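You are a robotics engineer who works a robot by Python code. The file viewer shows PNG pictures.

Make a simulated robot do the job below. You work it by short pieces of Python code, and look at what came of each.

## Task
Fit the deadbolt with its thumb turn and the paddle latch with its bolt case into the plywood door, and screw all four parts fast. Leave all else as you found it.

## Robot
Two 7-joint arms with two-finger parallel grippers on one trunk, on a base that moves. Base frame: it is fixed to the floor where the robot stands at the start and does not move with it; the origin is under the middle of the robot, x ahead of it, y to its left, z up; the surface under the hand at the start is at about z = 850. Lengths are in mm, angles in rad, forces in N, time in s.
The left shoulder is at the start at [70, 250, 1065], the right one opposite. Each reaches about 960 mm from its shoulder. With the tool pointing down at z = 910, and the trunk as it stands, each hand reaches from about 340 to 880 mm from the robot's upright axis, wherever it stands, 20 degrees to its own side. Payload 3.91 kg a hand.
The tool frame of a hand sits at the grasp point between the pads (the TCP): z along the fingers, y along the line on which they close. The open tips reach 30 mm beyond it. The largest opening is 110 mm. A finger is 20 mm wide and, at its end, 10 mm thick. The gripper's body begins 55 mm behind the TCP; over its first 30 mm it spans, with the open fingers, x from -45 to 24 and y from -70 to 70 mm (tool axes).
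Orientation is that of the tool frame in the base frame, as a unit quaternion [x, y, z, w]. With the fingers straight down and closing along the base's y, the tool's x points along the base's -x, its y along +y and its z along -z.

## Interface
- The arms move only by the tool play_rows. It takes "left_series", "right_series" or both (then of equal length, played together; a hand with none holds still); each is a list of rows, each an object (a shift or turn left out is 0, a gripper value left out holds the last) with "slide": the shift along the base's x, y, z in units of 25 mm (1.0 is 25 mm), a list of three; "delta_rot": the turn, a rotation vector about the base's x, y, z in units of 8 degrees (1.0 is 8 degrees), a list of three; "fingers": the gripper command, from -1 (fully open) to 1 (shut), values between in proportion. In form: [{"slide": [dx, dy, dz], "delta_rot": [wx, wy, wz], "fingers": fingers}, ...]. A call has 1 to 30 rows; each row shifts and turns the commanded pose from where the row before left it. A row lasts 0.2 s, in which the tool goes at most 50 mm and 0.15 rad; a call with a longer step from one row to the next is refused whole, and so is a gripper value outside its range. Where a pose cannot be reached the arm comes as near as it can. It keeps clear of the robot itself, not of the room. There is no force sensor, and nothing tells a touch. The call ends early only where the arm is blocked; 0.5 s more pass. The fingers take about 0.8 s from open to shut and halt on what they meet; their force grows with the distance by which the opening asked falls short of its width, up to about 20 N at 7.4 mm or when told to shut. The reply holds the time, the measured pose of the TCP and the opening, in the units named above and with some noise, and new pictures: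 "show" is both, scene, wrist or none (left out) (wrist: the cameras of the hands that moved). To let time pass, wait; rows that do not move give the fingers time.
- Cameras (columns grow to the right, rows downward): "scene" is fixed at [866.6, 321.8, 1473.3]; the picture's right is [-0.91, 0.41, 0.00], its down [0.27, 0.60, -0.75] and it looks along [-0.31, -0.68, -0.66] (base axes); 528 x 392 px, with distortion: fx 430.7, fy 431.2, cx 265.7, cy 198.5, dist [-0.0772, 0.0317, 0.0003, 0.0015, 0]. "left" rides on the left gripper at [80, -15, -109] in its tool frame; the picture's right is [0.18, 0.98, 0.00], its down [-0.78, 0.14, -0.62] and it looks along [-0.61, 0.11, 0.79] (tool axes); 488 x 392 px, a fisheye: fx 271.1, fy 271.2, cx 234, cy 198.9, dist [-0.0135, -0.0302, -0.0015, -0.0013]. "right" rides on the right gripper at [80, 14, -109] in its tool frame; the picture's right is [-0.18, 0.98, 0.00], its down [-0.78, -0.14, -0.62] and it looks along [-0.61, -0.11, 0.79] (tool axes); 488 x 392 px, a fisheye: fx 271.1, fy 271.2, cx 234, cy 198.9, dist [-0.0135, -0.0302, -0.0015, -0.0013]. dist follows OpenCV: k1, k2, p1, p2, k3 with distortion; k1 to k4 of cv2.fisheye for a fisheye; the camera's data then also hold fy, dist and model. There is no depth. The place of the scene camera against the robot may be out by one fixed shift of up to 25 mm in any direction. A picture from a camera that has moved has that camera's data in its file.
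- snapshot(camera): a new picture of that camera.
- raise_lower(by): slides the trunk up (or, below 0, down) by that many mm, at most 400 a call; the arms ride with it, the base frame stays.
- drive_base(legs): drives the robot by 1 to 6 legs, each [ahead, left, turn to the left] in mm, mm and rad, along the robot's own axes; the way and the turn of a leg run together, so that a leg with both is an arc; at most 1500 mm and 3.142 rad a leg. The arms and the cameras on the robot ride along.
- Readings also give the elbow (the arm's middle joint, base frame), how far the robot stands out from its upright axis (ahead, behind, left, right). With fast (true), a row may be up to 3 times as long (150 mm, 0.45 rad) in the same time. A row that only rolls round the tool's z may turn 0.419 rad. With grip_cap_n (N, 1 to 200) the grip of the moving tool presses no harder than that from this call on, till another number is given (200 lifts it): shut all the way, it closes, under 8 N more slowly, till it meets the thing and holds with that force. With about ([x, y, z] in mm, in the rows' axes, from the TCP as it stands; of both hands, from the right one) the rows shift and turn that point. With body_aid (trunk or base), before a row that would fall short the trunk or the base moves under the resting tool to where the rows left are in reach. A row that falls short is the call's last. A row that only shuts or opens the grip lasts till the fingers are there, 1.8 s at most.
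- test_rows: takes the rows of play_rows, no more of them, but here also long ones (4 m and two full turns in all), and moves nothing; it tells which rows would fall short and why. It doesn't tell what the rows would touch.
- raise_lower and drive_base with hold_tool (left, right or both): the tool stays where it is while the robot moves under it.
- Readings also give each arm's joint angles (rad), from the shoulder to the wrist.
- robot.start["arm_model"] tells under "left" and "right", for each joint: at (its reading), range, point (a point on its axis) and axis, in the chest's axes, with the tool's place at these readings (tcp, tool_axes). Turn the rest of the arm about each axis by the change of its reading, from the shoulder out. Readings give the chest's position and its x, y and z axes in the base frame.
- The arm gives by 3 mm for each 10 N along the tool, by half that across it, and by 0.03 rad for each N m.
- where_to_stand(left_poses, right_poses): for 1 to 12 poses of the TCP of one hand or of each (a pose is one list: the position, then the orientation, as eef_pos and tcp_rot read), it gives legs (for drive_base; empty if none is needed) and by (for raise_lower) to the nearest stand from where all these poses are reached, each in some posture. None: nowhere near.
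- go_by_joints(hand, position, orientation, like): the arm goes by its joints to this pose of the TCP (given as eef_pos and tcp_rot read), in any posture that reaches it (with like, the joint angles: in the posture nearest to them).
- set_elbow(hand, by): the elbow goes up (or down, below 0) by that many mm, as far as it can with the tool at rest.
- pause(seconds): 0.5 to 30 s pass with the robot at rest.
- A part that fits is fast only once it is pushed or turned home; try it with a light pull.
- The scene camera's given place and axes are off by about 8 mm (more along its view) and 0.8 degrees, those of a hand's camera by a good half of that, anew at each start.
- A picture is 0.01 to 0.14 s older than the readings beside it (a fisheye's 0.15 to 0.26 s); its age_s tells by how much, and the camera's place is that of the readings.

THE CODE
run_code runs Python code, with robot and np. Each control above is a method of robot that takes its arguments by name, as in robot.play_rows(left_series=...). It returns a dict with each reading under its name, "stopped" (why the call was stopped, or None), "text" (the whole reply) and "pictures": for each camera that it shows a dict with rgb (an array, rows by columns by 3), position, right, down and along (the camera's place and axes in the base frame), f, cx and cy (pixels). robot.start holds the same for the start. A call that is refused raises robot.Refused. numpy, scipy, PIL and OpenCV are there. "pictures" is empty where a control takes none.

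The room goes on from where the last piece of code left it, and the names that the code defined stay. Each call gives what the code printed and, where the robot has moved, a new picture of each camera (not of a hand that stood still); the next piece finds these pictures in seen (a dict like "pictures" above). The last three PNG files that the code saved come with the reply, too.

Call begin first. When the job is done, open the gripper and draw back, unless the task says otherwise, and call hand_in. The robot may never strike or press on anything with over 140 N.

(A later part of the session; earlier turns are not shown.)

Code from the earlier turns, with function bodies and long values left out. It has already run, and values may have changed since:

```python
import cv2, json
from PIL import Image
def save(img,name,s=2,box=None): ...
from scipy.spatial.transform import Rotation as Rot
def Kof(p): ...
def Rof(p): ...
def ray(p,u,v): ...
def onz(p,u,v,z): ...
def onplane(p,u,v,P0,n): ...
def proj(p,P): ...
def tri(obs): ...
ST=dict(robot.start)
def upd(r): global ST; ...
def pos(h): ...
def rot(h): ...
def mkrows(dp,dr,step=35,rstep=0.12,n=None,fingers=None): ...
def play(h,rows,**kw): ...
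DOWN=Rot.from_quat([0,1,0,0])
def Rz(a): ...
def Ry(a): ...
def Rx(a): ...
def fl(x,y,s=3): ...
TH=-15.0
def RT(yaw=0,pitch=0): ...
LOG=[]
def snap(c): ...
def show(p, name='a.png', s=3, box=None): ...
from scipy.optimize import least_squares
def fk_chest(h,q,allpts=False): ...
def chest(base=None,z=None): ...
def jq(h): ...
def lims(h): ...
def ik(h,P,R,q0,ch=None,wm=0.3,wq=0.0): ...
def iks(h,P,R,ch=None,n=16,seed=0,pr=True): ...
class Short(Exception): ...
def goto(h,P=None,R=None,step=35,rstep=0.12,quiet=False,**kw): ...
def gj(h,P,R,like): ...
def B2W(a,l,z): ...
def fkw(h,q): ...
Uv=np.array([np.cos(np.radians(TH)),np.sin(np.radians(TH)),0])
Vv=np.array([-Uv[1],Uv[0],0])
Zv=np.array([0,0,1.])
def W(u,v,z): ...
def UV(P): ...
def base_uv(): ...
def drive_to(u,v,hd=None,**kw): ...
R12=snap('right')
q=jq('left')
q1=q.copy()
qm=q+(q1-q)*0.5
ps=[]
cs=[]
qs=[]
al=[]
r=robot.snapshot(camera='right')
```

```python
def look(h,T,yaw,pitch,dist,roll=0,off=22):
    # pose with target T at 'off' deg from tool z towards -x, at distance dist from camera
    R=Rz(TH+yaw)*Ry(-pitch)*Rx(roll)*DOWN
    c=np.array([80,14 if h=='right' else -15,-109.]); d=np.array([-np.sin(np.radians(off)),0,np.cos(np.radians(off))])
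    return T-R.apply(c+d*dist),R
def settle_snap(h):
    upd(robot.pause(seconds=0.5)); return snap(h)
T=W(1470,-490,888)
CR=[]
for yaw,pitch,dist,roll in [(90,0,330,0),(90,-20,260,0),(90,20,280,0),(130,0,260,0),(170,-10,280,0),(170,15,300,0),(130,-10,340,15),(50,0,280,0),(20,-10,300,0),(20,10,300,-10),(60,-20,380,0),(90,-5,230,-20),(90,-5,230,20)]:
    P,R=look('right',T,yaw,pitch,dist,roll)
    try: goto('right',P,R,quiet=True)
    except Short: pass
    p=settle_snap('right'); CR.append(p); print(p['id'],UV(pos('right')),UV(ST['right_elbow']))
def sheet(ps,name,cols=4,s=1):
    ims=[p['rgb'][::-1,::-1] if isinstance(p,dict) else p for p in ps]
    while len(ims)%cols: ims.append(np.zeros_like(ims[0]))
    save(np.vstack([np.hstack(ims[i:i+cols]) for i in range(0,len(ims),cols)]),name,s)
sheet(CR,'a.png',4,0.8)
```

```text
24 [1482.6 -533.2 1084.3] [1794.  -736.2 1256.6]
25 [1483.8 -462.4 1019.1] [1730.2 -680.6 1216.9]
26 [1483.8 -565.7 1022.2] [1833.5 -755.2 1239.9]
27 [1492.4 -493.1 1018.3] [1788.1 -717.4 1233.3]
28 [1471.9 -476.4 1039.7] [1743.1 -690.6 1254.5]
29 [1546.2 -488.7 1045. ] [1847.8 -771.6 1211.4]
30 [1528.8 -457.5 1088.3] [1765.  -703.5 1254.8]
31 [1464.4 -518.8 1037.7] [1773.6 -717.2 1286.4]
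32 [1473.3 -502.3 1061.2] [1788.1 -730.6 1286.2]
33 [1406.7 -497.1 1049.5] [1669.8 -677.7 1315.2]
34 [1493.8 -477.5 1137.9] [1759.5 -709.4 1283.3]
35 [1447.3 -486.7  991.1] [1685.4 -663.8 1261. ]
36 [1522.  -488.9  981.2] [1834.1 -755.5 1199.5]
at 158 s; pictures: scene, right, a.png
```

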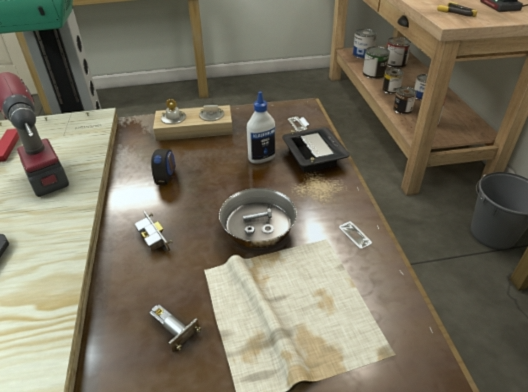

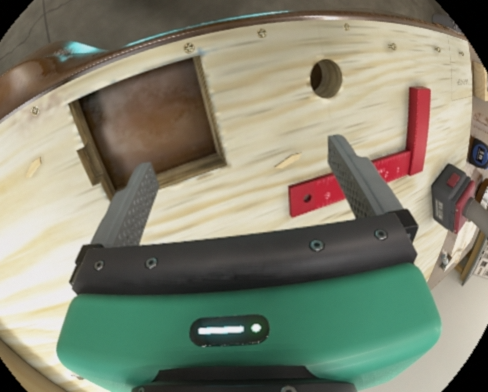

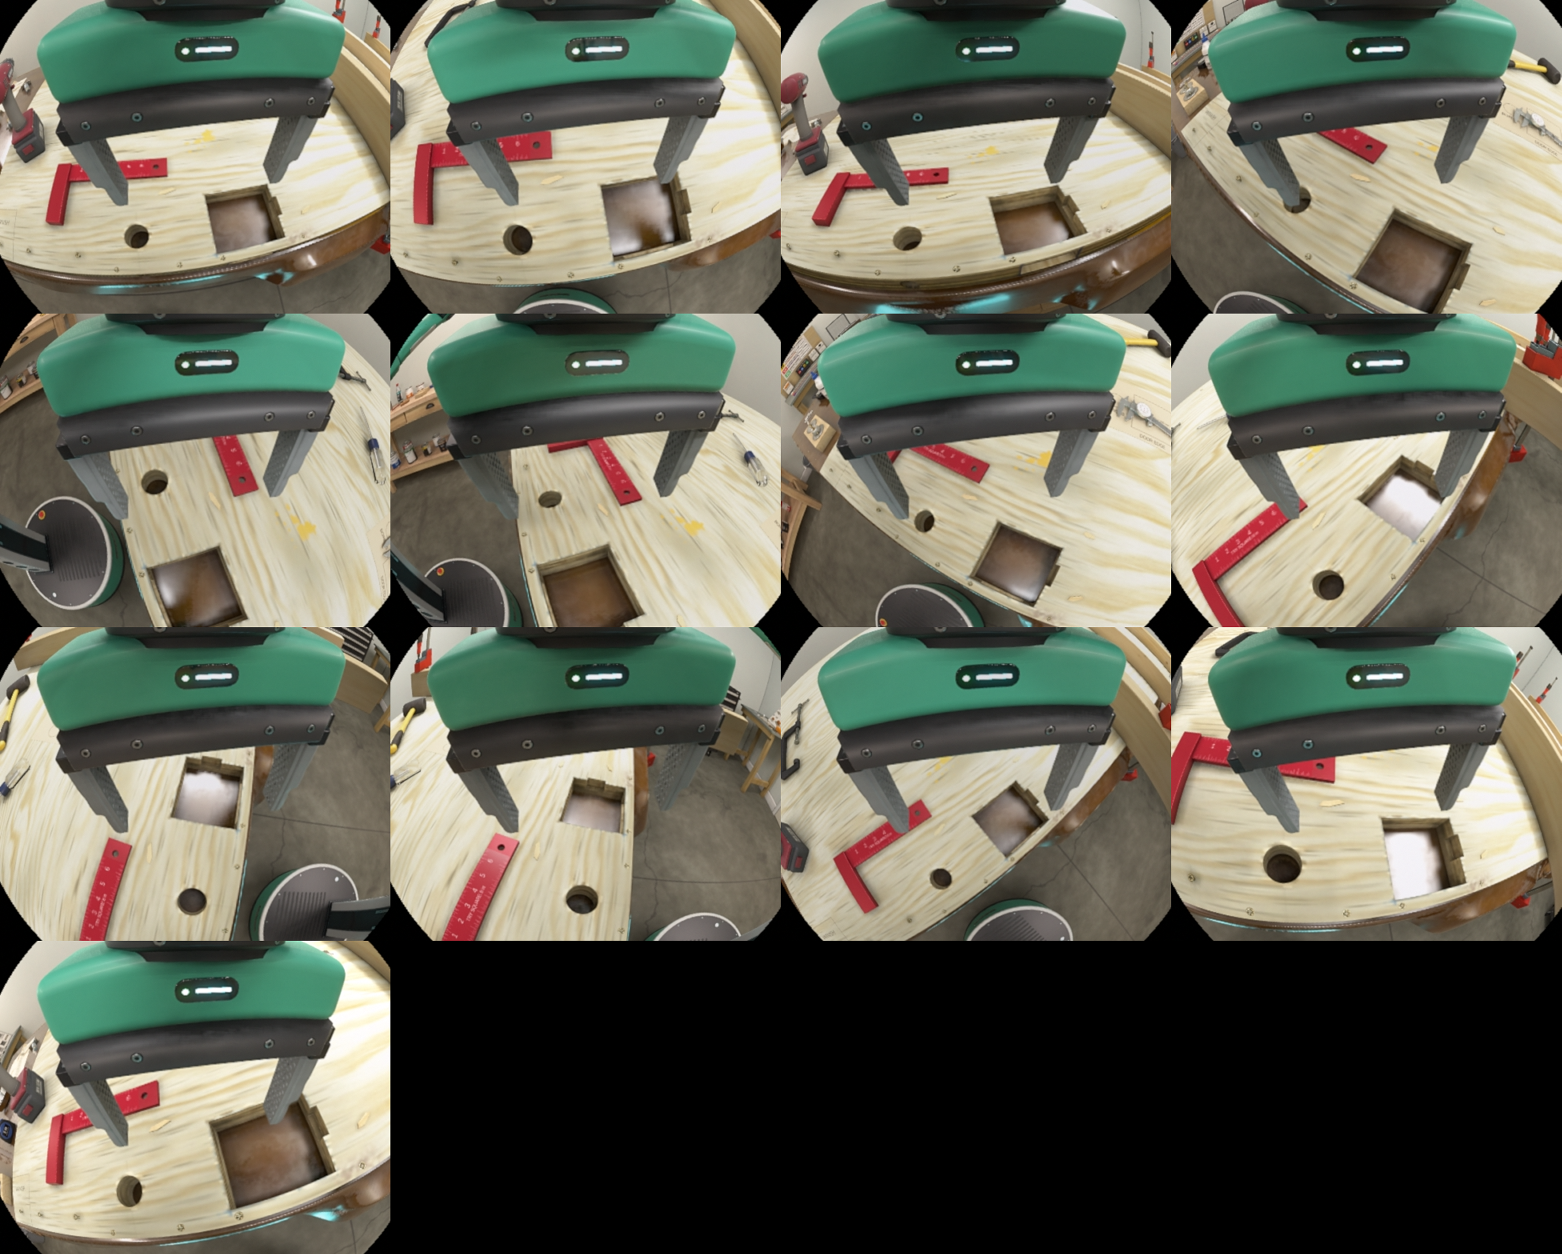

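```python
goto('right',W(1560,-620,1150),RT(90,0))
goto('right',W(1680,-720,1200),RT(90,0))
T=W(1420,-490,888)
goto('left',W(1300,-560,1200),RT(90,0))
CL=[]
for yaw,pitch,dist,roll in [(90,0,330,0),(90,-20,260,0),(90,20,280,0),(130,0,260,0),(160,-10,280,0),(160,5,300,0),(130,-10,340,10),(50,0,280,0),(10,-10,300,0),(10,15,300,-10),(60,-20,380,0),(90,-5,230,-20),(90,-5,230,10)]:
    P,R=look('left',T,yaw,pitch,dist,roll)
    try: goto('left',P,R,quiet=True)
    except Short: pass
    p=settle_snap('left'); CL.append(p); print(p['id'],UV(pos('left')),UV(ST['left_elbow']))
sheet(CL,'a.png',4,0.8)
```

```text
right at [ 1345.8 -1002.2  1149.2] err [-0.6  0.4 -0.8] roterr 0.11 w 110.0
right at [ 1435.4 -1129.   1199.3] err [-1.   1.3 -0.7] roterr 0.16 w 110.0
left at [1111.9 -874.6 1201.5] err [1.1 2.8 1.5] roterr 0.40 w 109.8
37 [1404.3 -533.8 1083. ] [1048.7 -649.4 1300.8]
38 [1406.8 -461.4 1020.3] [1125.3 -640.7 1215.3]
39 [1405.1 -566.  1019.3] [1049.1 -658.  1324.5]
40 [1417.6 -511.9 1022.6] [1073.7 -644.4 1276.3]
41 [1413.8 -505.3 1038.9] [1042.5 -640.7 1276.3]
42 [1458.4 -518.5 1053.3] [1129.9 -656.9 1307.9]
43 [1441.9 -484.9 1098.5] [1138.7 -650.7 1275.6]
44 [1393.8 -498.5 1039.1] [1046.1 -636.  1257.6]
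45 [1415.5 -476.5 1060.8] [1117.5 -644.8 1257.6]
46 [1337.8 -458.9 1037.6] [ 966.1 -638.4 1203.7]
47 [1420.5 -462.3 1139.1] [1185.1 -667.2 1275. ]
48 [1370.6 -487.8  979.5] [ 972.6 -635.8 1201.9]
49 [1422.7 -488.2  994.2] [1126.4 -641.9 1244.3]
at 195 s; pictures: scene, right, left, a.png
```

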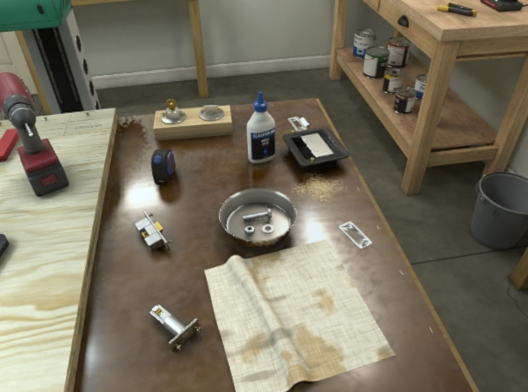

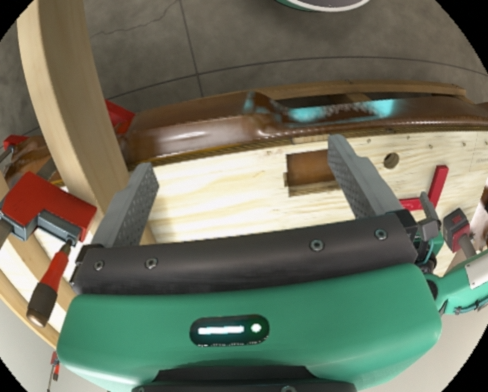

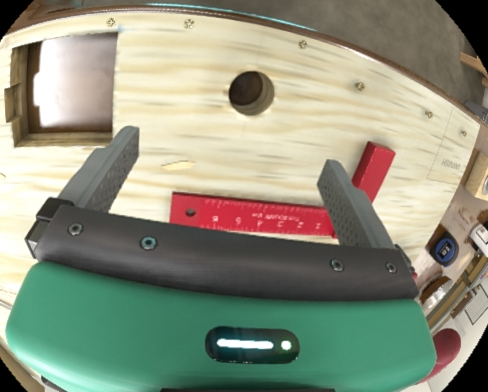

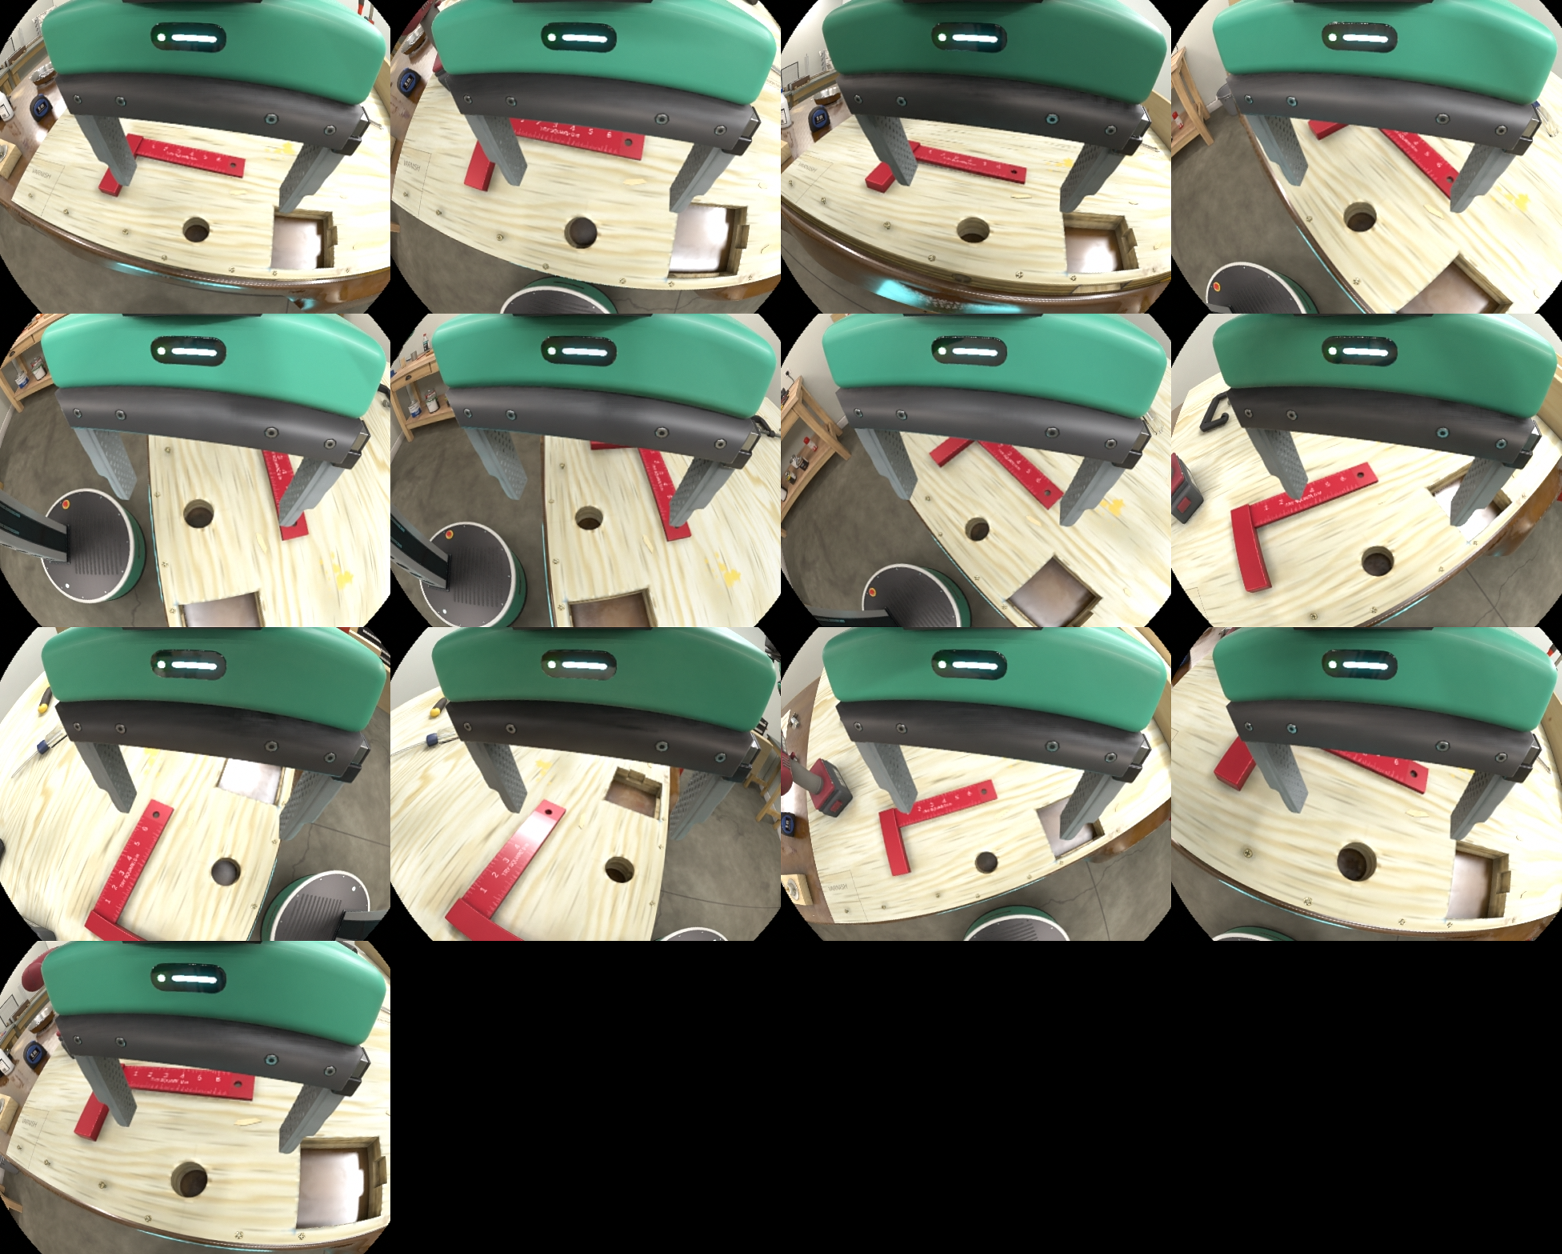

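```python
def gmask(cam):
    m=np.full((392,488),255,np.uint8)
    if cam=='right':
        poly=[(60,392),(55,340),(70,265),(85,243),(135,160),(160,160),(160,195),(143,241),(352,215),(325,168),(325,130),(345,130),(375,158),(410,205),(425,265),(447,330),(430,392)]
    else:
        poly=[(20,392),(2,330),(28,258),(20,235),(48,194),(92,146),(122,122),(143,122),(143,160),(113,210),(332,240),(313,187),(325,155),(340,155),(372,195),(405,245),(425,295),(440,350),(430,392)]
    cv2.fillPoly(m,[np.array(poly,np.int32)],0)
    yy,xx=np.mgrid[:392,:488]; m[np.hypot(xx-234,yy-199)>275]=0
    return cv2.erode(m,np.ones((5,5),np.uint8),borderValue=0)
GM={c:gmask(c) for c in('left','right')}
def rect(p,O,ex,ey,w,h,res,interp=cv2.INTER_CUBIC):
    # image of plane: pixel (i,j) -> O+ex*j*res+ey*i*res
    jj,ii=np.meshgrid(np.arange(w),np.arange(h))
    P=O+ex*(jj.reshape(-1,1)*res)+ey*(ii.reshape(-1,1)*res)
    uv=proj(p,P).astype(np.float32).reshape(h,w,2)
    im=cv2.remap(p['rgb'],uv[...,0],uv[...,1],interp)
    mk=cv2.remap(GM[p['cam']],uv[...,0],uv[...,1],cv2.INTER_NEAREST) if p['cam'] in GM else None
    return im,mk,uv
CAL={'left':np.zeros(6),'right':np.zeros(6)}
def cal(p,x=None):
    if p['cam']=='scene' or p.get('caled'): return p
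    x=CAL[p['cam']] if x is None else x
    R=Rof(p); u,_,vt=np.linalg.svd(R); R=u@vt
    R2=R@Rot.from_rotvec(x[3:6]).as_matrix(); q=dict(p)
    q['position']=p['position']+R@x[:3]; q['right'],q['down'],q['along']=R2.T; q['caled']=True
    return q
def hp(im):
    g=cv2.cvtColor(im,cv2.COLOR_RGB2LAB).astype(np.float32); g=g[...,0]-1.0*g[...,2]
    return cv2.GaussianBlur(g,(0,0),1.0)-cv2.GaussianBlur(g,(0,0),8)
def tracks(views,z,srch):
    O=W(1150,-230,z); res=0.8; w,h=750,430
    RS=[rect(cal(p),O,Uv,-Vv,w,h,res) for p in views]; H=[hp(r[0]) for r in RS]
    T=[]; used=[]
    hw=14
    for ri in (1,14,4,17,8,21,12,25):
        if ri>=len(views): continue
        mk=cv2.erode(RS[ri][1],np.ones((2*hw+3,)*2,np.uint8),borderValue=0)
        hsv=RS[ri][0].astype(int); bad=((hsv[...,0]-hsv[...,1]>60)|(hsv.sum(2)<330)).astype(np.uint8)
        bad[int(85/res+145/res):int(335/res),int(345/res):int(480/res)]=1
        bad=cv2.morphologyEx(bad,cv2.MORPH_OPEN,np.ones((5,5),np.uint8))
        mk[cv2.dilate(bad,np.ones((2*hw+3,)*2,np.uint8))>0]=0
        pts=cv2.goodFeaturesToTrack(H[ri],60,0.02,18,mask=mk,blockSize=15)
        if pts is None: continue
        for x,y in pts[:,0].astype(int):
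            if any(np.hypot(x-a,y-b)<12 for a,b in used): continue
            t=H[ri][y-hw:y+hw+1,x-hw:x+hw+1]; ob=[]
            for k in range(len(views)):
                x0,y0,x1,y1=x-hw-srch,y-hw-srch,x+hw+srch+1,y+hw+srch+1
                if x0<0 or y0<0 or x1>w or y1>h: continue
                c=cv2.matchTemplate(H[k][y0:y1,x0:x1],t,cv2.TM_CCOEFF_NORMED); _,mx,_,(a,b)=cv2.minMaxLoc(c)
                if mx<0.8 or a in(0,2*srch) or b in(0,2*srch): continue
                xx,yy=x+a-srch,y+b-srch
                if RS[k][1][yy-hw:yy+hw+1,xx-hw:xx+hw+1].min()==0: continue
                dx=(c[b,a-1]-c[b,a+1])/(2*(c[b,a-1]-2*mx+c[b,a+1])); dy=(c[b-1,a]-c[b+1,a])/(2*(c[b-1,a]-2*mx+c[b+1,a]))
                ob.append((k,proj(cal(views[k]),O+Uv*(xx+dx)*res-Vv*(yy+dy)*res)))
            if len(ob)>=5: T.append((O+Uv*x*res-Vv*y*res,ob)); used.append((x,y))
    return T
def ba(views,T):
    byv={}
    for j,(P,ob) in enumerate(T):
        for k,uv in ob: byv.setdefault(k,[]).append((j,uv))
    byv={k:(np.array([a for a,b in v]),np.array([b for a,b in v])) for k,v in byv.items()}
    n=len(T)
    def f(x):
        P=x[12:].reshape(-1,3); out=[]
        for k,(j,uv) in byv.items():
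            p=views[k]; xx=x[:6] if p['cam']=='left' else x[6:12]
            out.append((proj(cal(p,np.r_[xx[:3],xx[3:]/200]),P[j]).reshape(-1,2)-uv).ravel())
        return np.concatenate(out)
    from scipy.sparse import lil_matrix
    m=sum(2*len(v[0]) for v in byv.values()); S=lil_matrix((m,12+3*n),dtype=int); i=0
    for k,(j,uv) in byv.items():
        for a in j: S[i:i+2,:12]=1; S[i:i+2,12+3*a:15+3*a]=1; i+=2
    sc=np.array([1,1,1,200,200,200.])
    x0=np.r_[CAL['left']*sc,CAL['right']*sc,np.array([t[0] for t in T]).ravel()]
    s=least_squares(f,x0,jac_sparsity=S,loss='soft_l1',f_scale=0.4,max_nfev=60,x_scale='jac')
    CAL['left']=s.x[:6]/sc; CAL['right']=s.x[6:12]/sc
    r=s.fun.reshape(-1,2); i=0
    print('n',n,'obs',len(r),'median res %.2f'%np.median(np.linalg.norm(r,axis=1)))
    st=[]
    for k,(j,uv) in byv.items():
        st.append((k,len(j),np.round(np.median(r[i:i+len(j)],0),2).tolist())); i+=len(j)
    for c in CAL: print(c,np.round(CAL[c][:3],2).tolist(),np.round(np.degrees(CAL[c][3:]),3).tolist())
    return s.x[12:].reshape(-1,3),sorted(st)
views=CR+CL
T=tracks(views,886,14); P3,st=ba(views,T); print(np.median(P3[:,2]))
T=tracks(views,np.median(P3[:,2]),4); P3,st=ba(views,T); print(st)
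print(np.percentile(P3[:,2],[10,25,50,75,90]))
```

```text
n 53 obs 595 median res 0.71
left [-0.06, 6.12, 3.43] [0.385, 0.535, -0.839]
right [-2.47, 1.55, -6.66] [-0.453, 0.209, -1.054]
885.6291297521402
n 33 obs 389 median res 0.66
left [-0.74, 6.36, 2.45] [0.332, 0.58, -0.596]
right [-3.08, 1.3, -7.49] [-0.516, 0.206, -0.856]
[(0, 20, [0.02, 0.53]), (1, 13, [-0.67, -0.13]), (2, 12, [0.36, 0.35]), (3, 16, [0.5, -0.46]), (4, 18, [0.72, 0.04]), (5, 25, [-0.22, -0.17]), (6, 19, [-0.53, 0.21]), (7, 13, [-0.42, -0.41]), (8, 11, [-0.7, 0.86]), (9, 9, [1.15, 0.52]), (10, 17, [0.04, -0.6]), (11, 7, [0.66, 0.75]), (12, 11, [-0.14, -0.9]), (13, 20, [-0.06, -0.06]), (14, 15, [0.11, -0.06]), (15, 14, [0.12, 0.17]), (16, 15, [-0.85, -0.97]), (17, 17, [-0.26, 0.65]), (18, 18, [-0.18, 0.22]), (19, 18, [0.06, -0.32]), (20, 13, [0.5, 0.27]), (21, 15, [-0.57, 0.23]), (22, 14, [0.38, 0.07]), (23, 15, [0.36, -0.09]), (24, 13, [0.06, -1.02]), (25, 11, [1.71, 0.28])]
[884.6 885.1 885.7 886.4 887.3]
at 195 s; pictures: none, as the robot has not moved
```

```python
CAMT={}
for c,vs in (('right',CR),('left',CL)):
    Rr=Rot.from_matrix([Rot.from_quat(p['tq']).as_matrix().T@Rof(p) for p in vs]).mean()
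    tt=np.mean([Rot.from_quat(p['tq']).inv().apply(p['position']-p['tp']) for p in vs],0)
    CAMT[c]=(tt,Rr); print(c,tt)
def toolpose(p):
    # p raw picture -> TCP pos, rot (from the finer camera data)
    tt,Rr=CAMT[p['cam']]; R=Rot.from_matrix(Rof(p))*Rr.inv(); return p['position']-R.apply(tt),R
def draw(p,segs,name,s=4,box=None,pts=None,img=None):
    im=(p['rgb'] if img is None else img); flip=p['cam']!='scene'
    if flip: im=im[::-1,::-1]
    x0,y0,x1,y1=box or (0,0,im.shape[1],im.shape[0])
    im=cv2.resize(np.ascontiguousarray(im[y0:y1,x0:x1]),None,fx=s,fy=s,interpolation=cv2.INTER_CUBIC)
    def tp(P):
        uv=np.atleast_2d(proj(p,P))
        if flip: uv=np.array([487,391])-uv
        return (uv-[x0,y0]+.5)*s-.5
    for sg in segs:
        col=(255,0,255)
        if isinstance(sg,tuple): sg,col=sg
        sg=np.array(sg); dd=np.concatenate([np.linspace(a,b,6) for a,b in zip(sg[:-1],sg[1:])])
        cv2.polylines(im,[np.round(tp(dd)*16).astype(np.int32)],False,col,1,cv2.LINE_AA,4)
    if pts is not None:
        for q in tp(np.array(pts)): cv2.circle(im,tuple(np.round(q*16).astype(int).tolist()),40,(0,255,0),1,cv2.LINE_AA,4)
    if name: Image.fromarray(im).save(name)
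    return im
def fingersegs(p,w=None):
    P,R=toolpose(p); w=p['w'] if w is None else w
    return [P+R.apply([[10,s*w/2,-40],[10,s*w/2,30],[-10,s*w/2,30],[-10,s*w/2,-40]]) for s in(1,-1)]+[P+R.apply([[10,s*w/2,30],[10,s*(w/2+10),30],[10,s*(w/2+10),10]]) for s in (1,-1)]
a=draw(cal(CR[1]),fingersegs(CR[1]),None,4,(60,130,430,280)); b=draw(cal(CL[1]),fingersegs(CL[1]),None,4,(70,130,440,280))
Image.fromarray(np.vstack([a,b])).save('a.png')
```

```text
right [  80.    14.6 -108.6]
left [  80.3  -14.4 -108.7]
at 195 s; pictures: a.png
```

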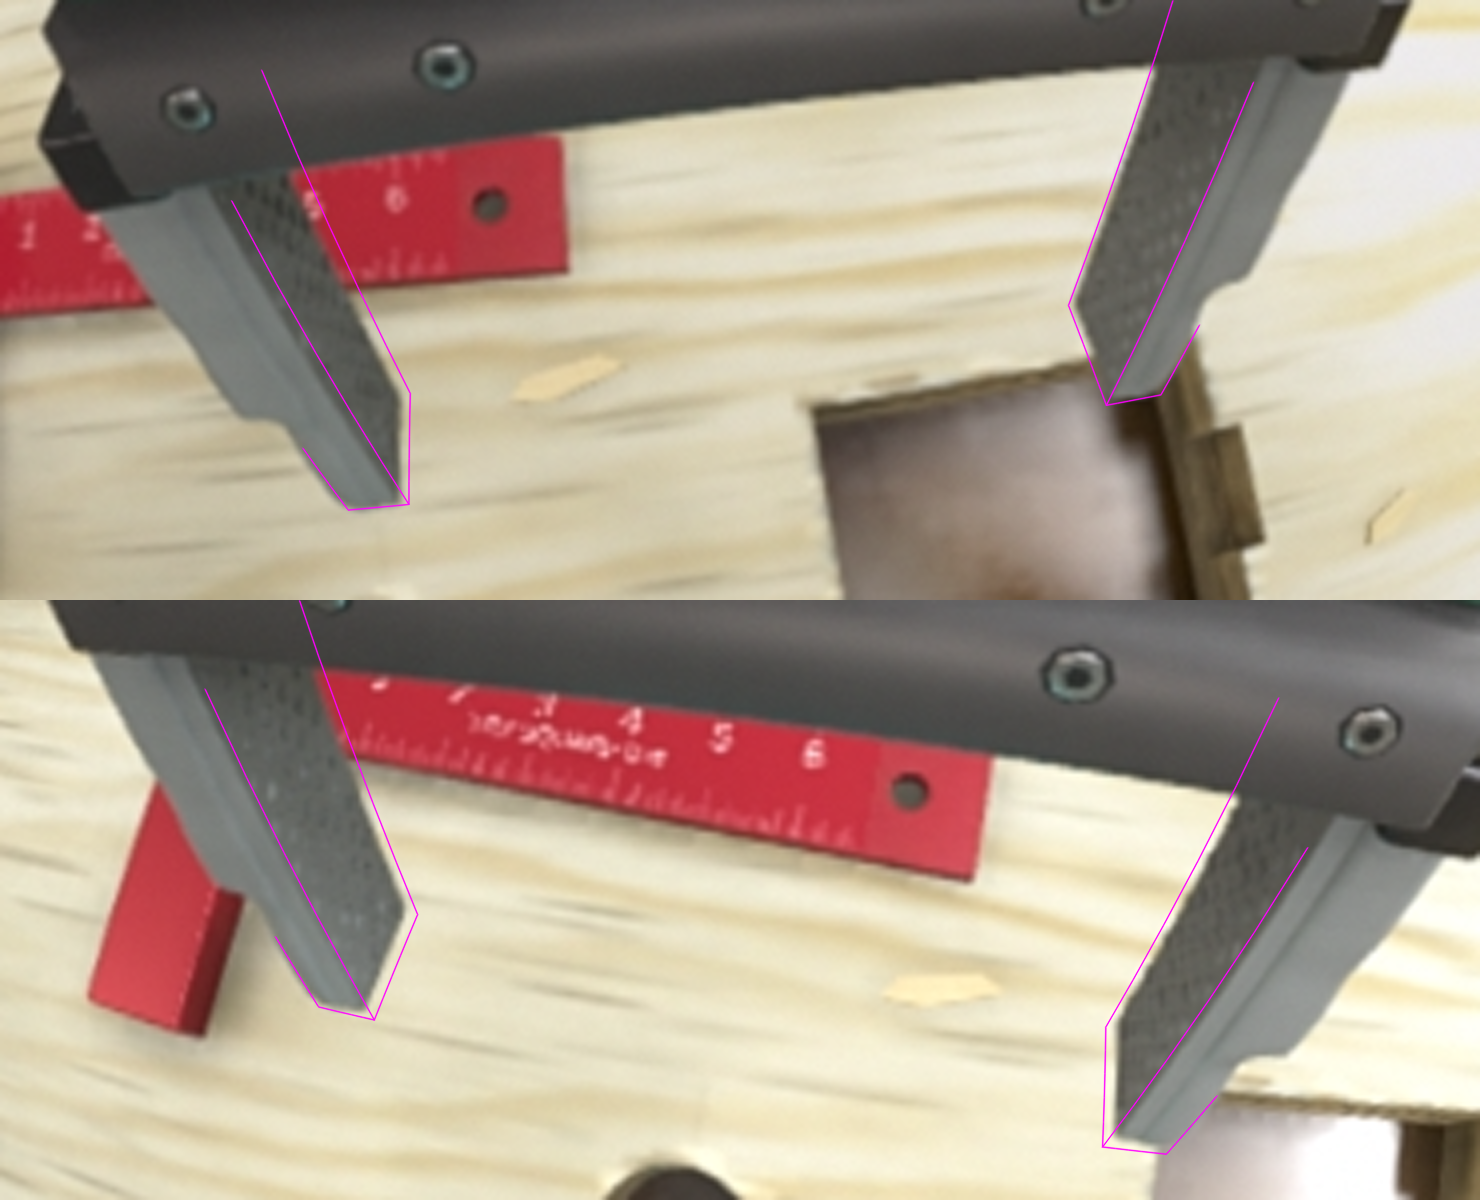

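```python
from scipy.sparse import lil_matrix
def cal(p,x=None):
    if p['cam']=='scene' or p.get('caled'): return p
    x=CAL[p['cam']] if x is None else x
    R=Rof(p); u,_,vt=np.linalg.svd(R); R=u@vt
    R2=R@Rot.from_rotvec(x[3:6]).as_matrix(); q=dict(p)
    q['position']=p['position']+R@x[:3]; q['right'],q['down'],q['along']=R2.T; q['caled']=True
    q['raw']=p
    if len(x)>6: q['f']=p['f']*(1+x[6]); q['fy']=p['fy']*(1+x[6]); q['cx']=p['cx']+x[7]; q['cy']=p['cy']+x[8]
    return q
def ba2(views,T,intr=True,sp=0.5,sr=0.15,spx=0.25):
    byv={}
    for j,(P,ob) in enumerate(T):
        for k,uv in ob: byv.setdefault(k,[]).append((j,uv))
    byv={k:(np.array([a for a,b in v]),np.array([b for a,b in v])) for k,v in sorted(byv.items())}
    n=len(T); nv=len(views); sc=np.array([1,1,1,200,200,200.,200,1,1]); o1=18; o2=18+6*nv
    def f(x):
        P=x[o2:].reshape(-1,3); D=x[o1:o2].reshape(-1,6); out=[]
        for k,(j,uv) in byv.items():
            p=views[k]; xx=(x[:9] if p['cam']=='left' else x[9:18])/sc
            xx=xx+np.r_[D[k,:3]*sp,D[k,3:]*np.radians(sr),0,0,0]
            out.append((proj(cal(p,xx),P[j]).reshape(-1,2)-uv).ravel()/spx)
        wi=0.2 if intr else 100
        return np.r_[np.concatenate(out),D.ravel(),x[6:9]*wi,x[15:18]*wi]
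    m=sum(2*len(v[0]) for v in byv.values()); S=lil_matrix((m+6*nv+6,o2+3*n),dtype=int); i=0
    for k,(j,uv) in byv.items():
        for a in j: S[i:i+2,:18]=1; S[i:i+2,o1+6*k:o1+6*k+6]=1; S[i:i+2,o2+3*a:o2+3+3*a]=1; i+=2
    for a in range(6*nv): S[i+a,o1+a]=1
    S[-6:,:18]=1
    x0=np.r_[np.r_[CAL['left'],0,0,0][:9]*sc,np.r_[CAL['right'],0,0,0][:9]*sc,np.zeros(6*nv),np.array([t[0] for t in T]).ravel()]
    from scipy.optimize._numdiff import approx_derivative, group_columns
    g=group_columns(S); x=x0
    for it in range(10):
        r=f(x); J=approx_derivative(f,x,method='2-point',abs_step=1e-3,sparsity=(S,g)).toarray()
        w=np.ones(len(r)); w[:m]=1/np.sqrt(1+(r[:m]/1.5)**2)
        Hh=(J*w[:,None]).T@(J*w[:,None]); x=x-np.linalg.solve(Hh+1e-6*np.eye(len(x)),(J*w[:,None]).T@(r*w))
    r=f(x); sd=np.sqrt(np.diag(np.linalg.inv(Hh)))
    print('median px %.2f'%(np.median(np.linalg.norm(r[:m].reshape(-1,2),axis=1))*spx),'D rms',np.round(x[o1:o2].reshape(-1,6).std(0),2).tolist())
    for c,a in(('left',0),('right',9)):
        v=x[a:a+9]/sc; s=sd[a:a+9]/sc
        print(c,np.round(v[:3],2).tolist(),np.round(np.degrees(v[3:6]),2).tolist(),np.round(v[6:],4).tolist(),' sd',np.round(s[:3],2).tolist(),np.round(np.degrees(s[3:6]),2).tolist(),np.round(s[6:],4).tolist())
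    print('z',np.percentile(x[o2:].reshape(-1,3)[:,2],[10,50,90]))
    return x[:9]/sc,x[9:18]/sc,x[o1:o2].reshape(-1,6),x[o2:].reshape(-1,3)
T=tracks(views,885.7,6); print(len(T))
A=ba2(views,T,True); Bb=ba2(views,T,False)
```

```text
31
median px 0.15 D rms [0.63, 0.45, 0.54, 0.51, 0.61, 0.43]
left [0.76, 5.76, 2.6] [-0.18, 0.2, -0.51] [0.0068, -0.1063, 2.5914]  sd [0.46, 0.64, 1.21] [0.16, 0.17, 0.14] [0.003, 0.7003, 0.7974]
right [-3.34, 2.54, -7.82] [-0.58, 0.32, -0.51] [0.0053, 0.6445, 2.0185]  sd [0.52, 0.62, 1.19] [0.16, 0.17, 0.13] [0.0031, 0.7371, 0.8027]
z [884.3 885.4 886.6]
median px 0.15 D rms [0.65, 0.45, 0.56, 0.5, 0.61, 0.41]
left [0.51, 5.16, 4.06] [0.23, 0.27, -0.41] [0.0, -0.0002, 0.0003]  sd [0.44, 0.58, 0.94] [0.08, 0.11, 0.13] [0.0, 0.01, 0.01]
right [-3.14, 2.11, -6.9] [-0.26, 0.12, -0.53] [0.0, 0.0002, -0.0001]  sd [0.47, 0.58, 0.94] [0.08, 0.11, 0.13] [0.0, 0.01, 0.01]
z [884.6 885.5 886.4]
at 195 s; pictures: none, as the robot has not moved
```

```python
CAL['left']=Bb[0][:6]; CAL['right']=Bb[1][:6]
for p,box,obs in ((CR[1],(60,130),[(402,398),(400,502),(1076,303),(1110,402)]),(CL[1],(70,130),[(406,310),(365,410),(1119,430),(1117,537)])):
    P,R=toolpose(p); c=cal(p)
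    for (x,y),xx in zip(obs,(-10,10,-10,10)):
        u=487-((x+.5)/4-.5+box[0]); v=391-((y+.5)/4-.5+box[1])
        X=onplane(c,u,v,P+R.apply([xx,0,0]),R.apply([1,0,0])); print(p['cam'],R.inv().apply(X-P))
ZD=885.5
def grid(im,O,res,step=10,labs=(0,1),sg=(1,-1)):
    im=im.copy(); h,w=im.shape[:2]
    for ax,n in ((0,w),(1,h)):
        a0=O[labs[ax]]; a1=a0+sg[ax]*n*res
        for a in np.arange(np.ceil(min(a0,a1)/step)*step,max(a0,a1),step):
            k=int(round((a-a0)*sg[ax]/res))
            if ax==0:
                cv2.line(im,(k,0),(k,8),(255,0,255),1); 
                if a%(2*step)==0: cv2.putText(im,'%d'%a,(k-18,22),0,0.45,(200,0,200),1,cv2.LINE_AA)
            else:
                cv2.line(im,(0,k),(8,k),(255,0,255),1)
                if a%(2*step)==0: cv2.putText(im,'%d'%a,(10,k+4),0,0.45,(200,0,200),1,cv2.LINE_AA)
    return im
def top(ps,u0,v0,du,dv,z,res=0.2,med=True):
    st=[];
    for p in ps:
        im,mk,_=rect(cal(p),W(u0,v0,z),Uv,-Vv,int(du/res),int(dv/res),res); im=im.astype(np.float32)
        if len(ps)>1 and mk is not None: im[mk==0]=np.nan
        st.append(im)
    im=np.nan_to_num(np.nanmedian(st,0) if len(ps)>1 else st[0]).astype(np.uint8)
    return grid(im,(u0,v0),res)
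import warnings; warnings.filterwarnings('ignore')
Image.fromarray(top(views,1340,-440,300,150,ZD)).save('a.png')
```

```text
right [-10.   56.1  30.5]
right [10.  55.5 28. ]
right [-10.  -56.7  30.3]
right [ 10.  -55.7  29.7]
left [-10.   56.8  30.5]
left [10.  55.6 28.2]
left [-10.  -56.9  32.4]
left [ 10.  -55.5  28.2]
at 195 s; pictures: a.png
```

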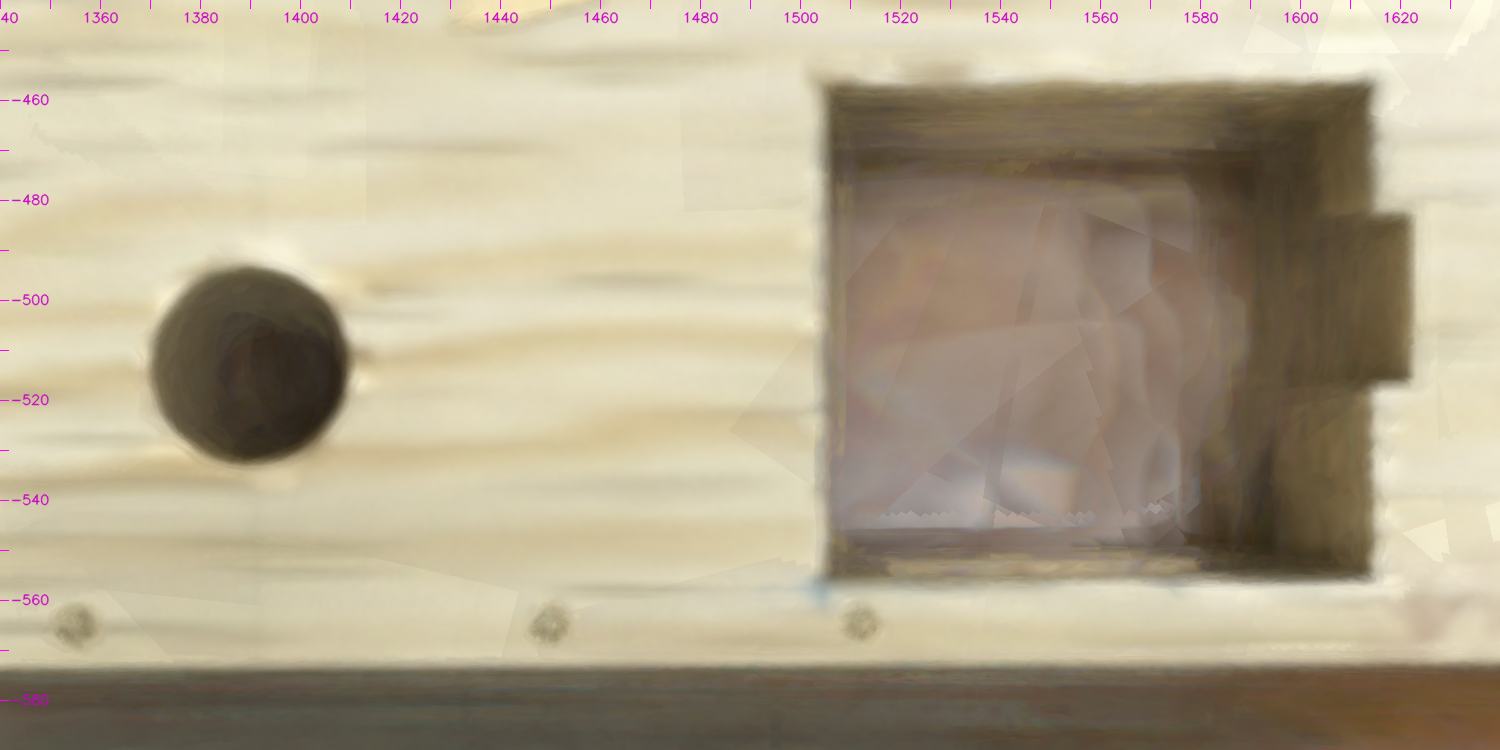

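```python
def snap(c):
    r=robot.snapshot(camera=c); p=dict(r['pictures'][c]); p['cam']=c
    if c!='scene':
        p['tp']=pos(c); p['tq']=np.array(ST[c+'_tcp_rot'],float); p['w']=ST[c+'_width']; p['q']=jq(c)
    p['base']=list(ST['robot x, y, heading']); p['id']=len(LOG)
    LOG.append(p); return p
goto('left',W(1390,-660,1050),RT(90,10))
E=[]
for T,yaw,pitch,dist in [(W(1390,-573,868),90,25,215),(W(1390,-573,868),90,48,205),(W(1420,-573,868),60,45,225)]:
    P,R=look('left',T,yaw,pitch,dist,0,25); print(UV(P))
    goto('left',P,R); E.append(settle_snap('left')); print(UV(ST['left_elbow']),jq('left').round(2).tolist())
def front(ps,u0,z0,du,dz,v,res=0.2):
    st=[];
    for p in ps:
        im,mk,_=rect(cal(p),W(u0,v,z0),Uv,-Zv,int(du/res),int(dz/res),res); im=im.astype(np.float32)
        if len(ps)>1: im[mk==0]=np.nan
        st.append(im)
    im=np.nan_to_num(np.nanmedian(st,0) if len(ps)>1 else st[0]).astype(np.uint8)
    return grid(im,(u0,z0),res)
Image.fromarray(np.vstack([front([p],1340,900,300,70,-573.3) for p in E])).save('a.png')
```

```text
left at [1172.4 -996.4 1049.8] err [ 0.6  0.9 -0.2] roterr 0.09 w 109.8
[1375.  -619.1  941.2]
left at [1168.  -955.5  940.6] err [ 0.1 -1.6 -0.6] roterr 0.22 w 109.8
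[1059.2 -646.  1295.2] [1.87, 0.03, -2.04, 1.94, 1.25, -1.2, 2.01]
[1375.  -634.5  914.5]
left at [1162.9 -968.   914.1] err [-1.   0.8 -0.4] roterr 0.55 w 109.8
[1114.1 -647.5 1276.3] [1.83, -0.12, -2.17, 2.04, 0.82, -1.44, 2.4]
[1368.1 -632.9  924.4]
left at [1158.8 -963.9  925.1] err [1.1 1.5 0.7] roterr 0.62 w 109.8
[1048.8 -650.3 1311.1] [1.92, 0.04, -2.26, 2.16, 0.54, -1.04, 2.12]
at 203 s; pictures: scene, left, a.png
```

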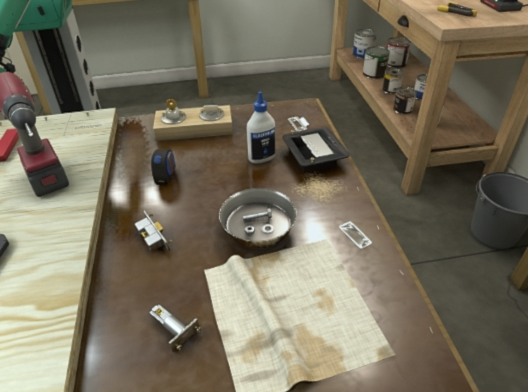

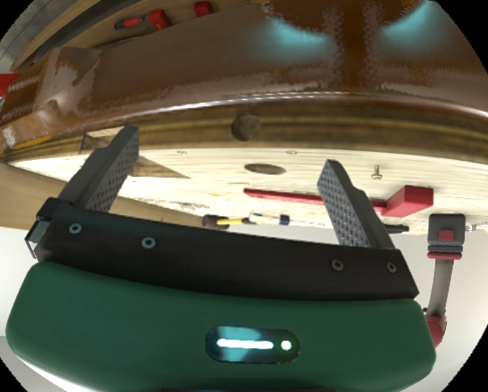

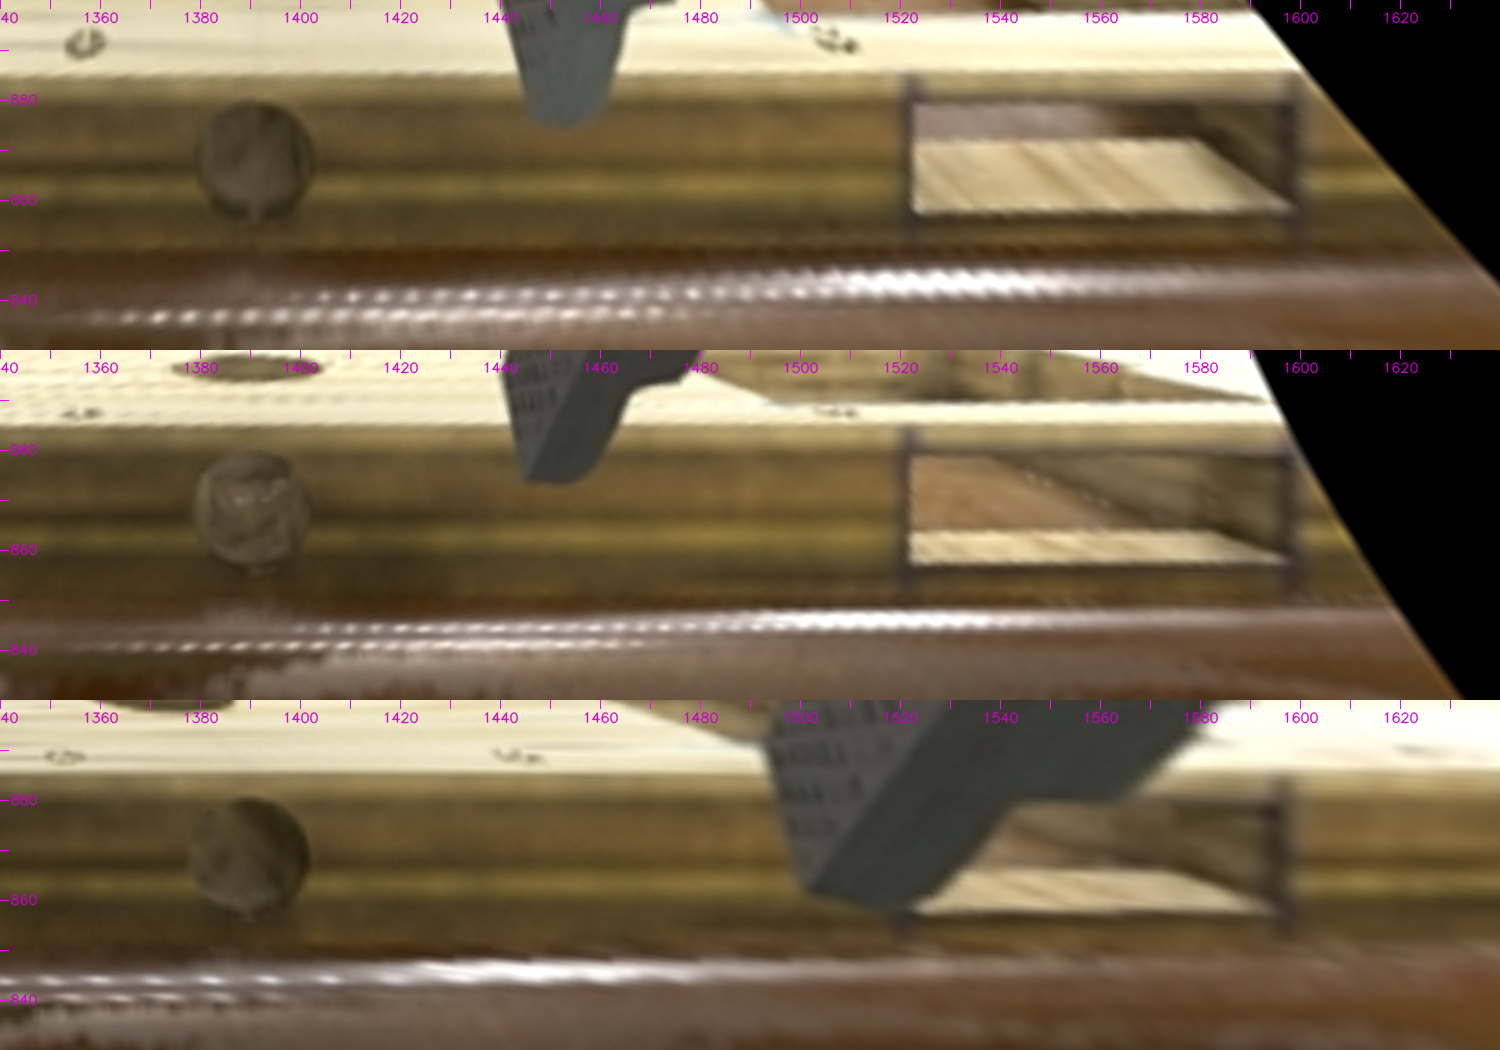

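```python
goto('left',W(1340,-660,1050),RT(80,20))
goto('left',W(1120,-620,1230),RT(90,10))
goto('right',W(1560,-660,1050),RT(90,10))
E2=[]
for T,yaw,pitch,dist in [(W(1560,-573,868),90,20,215),(W(1560,-573,868),95,42,205)]:
    P,R=look('right',T,yaw,pitch,dist,0,25); print(UV(P))
    goto('right',P,R); E2.append(settle_snap('right')); print(UV(ST['right_elbow']),jq('right').round(2).tolist())
Image.fromarray(np.vstack([front([p],1360,900,300,70,-573.0) for p in E2])).save('a.png')
```

```text
left at [1125.3 -984.9 1051.9] err [ 1.8 -0.6  1.9] roterr 0.53 w 109.8
left at [ 918.3 -890.1 1227.4] err [-3.1 -1.3 -2.6] roterr 0.35 w 109.8
right at [ 1337.5 -1041.2  1049.1] err [ 1.5  0.1 -0.9] roterr 0.18 w 110.0
[1574.  -612.6  945. ]
right at [ 1361.9 -1000.4   947.5] err [ 0.1 -1.3  2.5] roterr 0.69 w 110.0
[1896.5 -844.6 1201.9] [1.68, 1.12, -1.89, 2.28, 1.12, -1.24, 1.24]
[1578.9 -627.9  920.6]
right at [ 1362.4 -1013.7   918.7] err [-0.1  1.4 -1.9] roterr 0.49 w 110.0
[1919.8 -884.4 1172.4] [1.54, 1.23, -1.98, 2.44, 0.46, -1.1, 1.46]
at 213 s; pictures: scene, right, left, a.png
```

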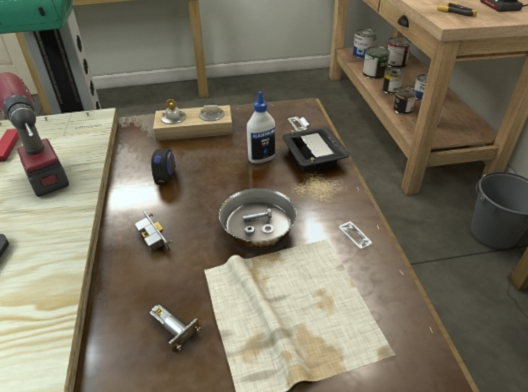

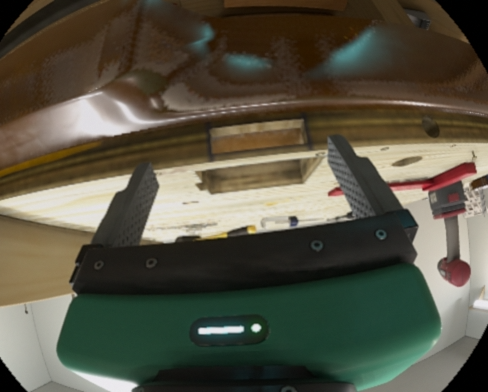

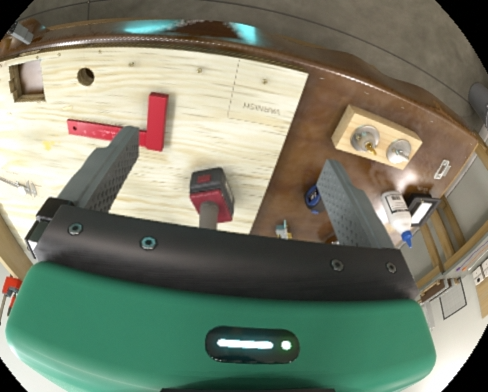

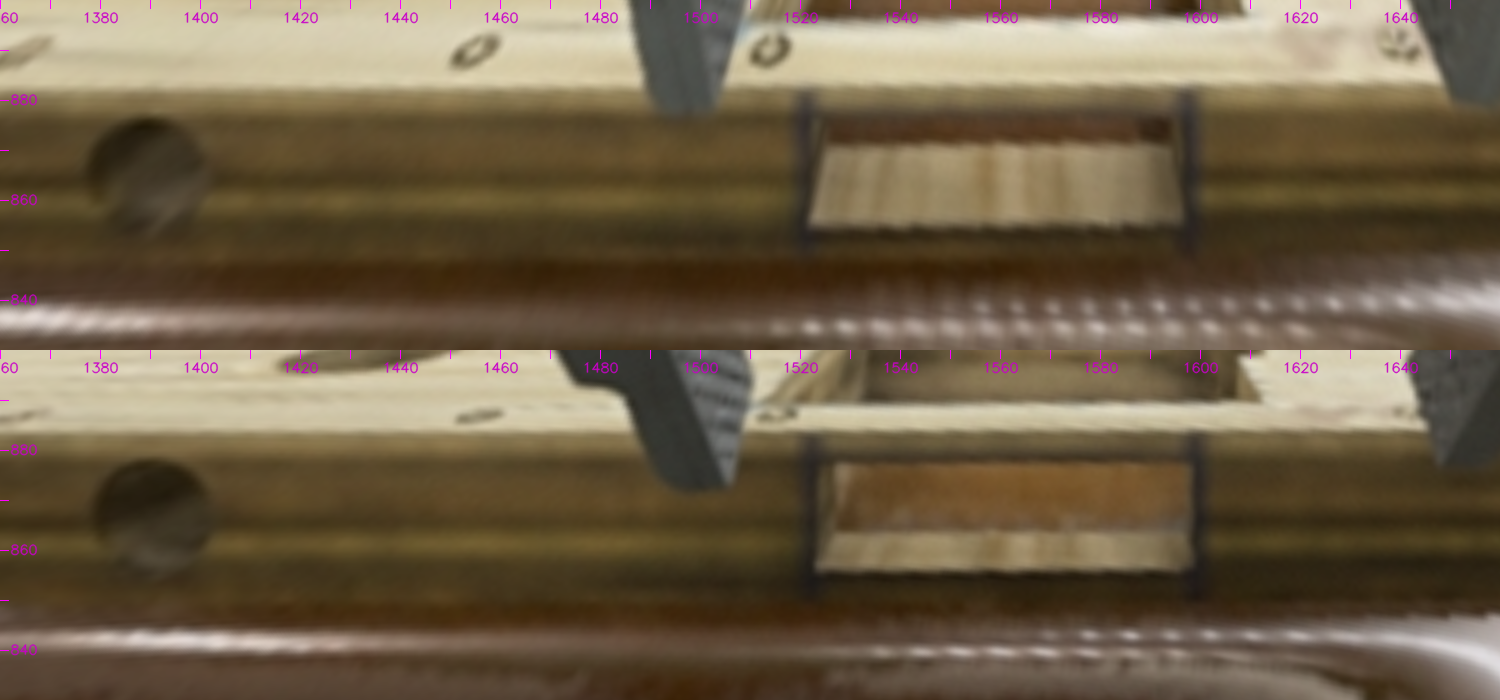

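```python
goto('right',W(1560,-640,1080),RT(90,15))
goto('right',W(1520,-600,1230),RT(90,10))
drive_to(1100,-1250,0)
drive_to(600,-1250)
drive_to(260,-960)
drive_to(71,-690)
drive_to(71,0)
r=drive_to(100,0,0)
print(ST['text'])
```

```text
right at [ 1339.1 -1022.7  1081.8] err [-2.1 -0.7  1.8] roterr 0.38 w 110.0
right at [1314.7 -973.3 1229.2] err [ 1.8 -0.3 -0.8] roterr 0.12 w 110.0
base [ 1098.1 -1245.9    -0.9] stopped None []
base [  590.5 -1249.7    -1.2] stopped None []
base [ 260.3 -958.6   -0.9] stopped None []
base [  66.9 -694.    -0.9] stopped None []
base [ 73.7 -10.3  -1. ] stopped None []
base [100.    3.1   0.2] stopped None []
t: 235.9
left_eef_pos: [608.6, 27.8, 1227.7]
left_tcp_rot: [0.127, 0.988, -0.011, 0.088]
left_width: 109.8
left_joint angles: [2.482, 0.744, -2.004, 2.023, 2.079, -1.445, 1.133]
left_elbow: [482.7, 396.7, 1420.7]
right_eef_pos: [527.2, -369.1, 1230.9]
right_tcp_rot: [0.126, 0.988, -0.013, 0.087]
right_width: 110.0
right_joint angles: [2.14, 0.871, -1.614, 1.969, 1.902, -1.707, 1.108]
right_elbow: [250.0, -625.0, 1331.7]
trunk travel left (down, up): [-620.0, 320.0]
robot x, y, heading: [97.4, -22.9, -0.259]
stands out: [538.0, 290.0, 587.0, 614.0]
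chest position: [100.2, -24.7, 1183.6]
chest axes: [[0.9665, -0.2566, -0.0034], [0.2566, 0.9665, 0.0001], [0.0032, -0.001, 1.0]]
at 236 s; pictures: scene, right, left
```

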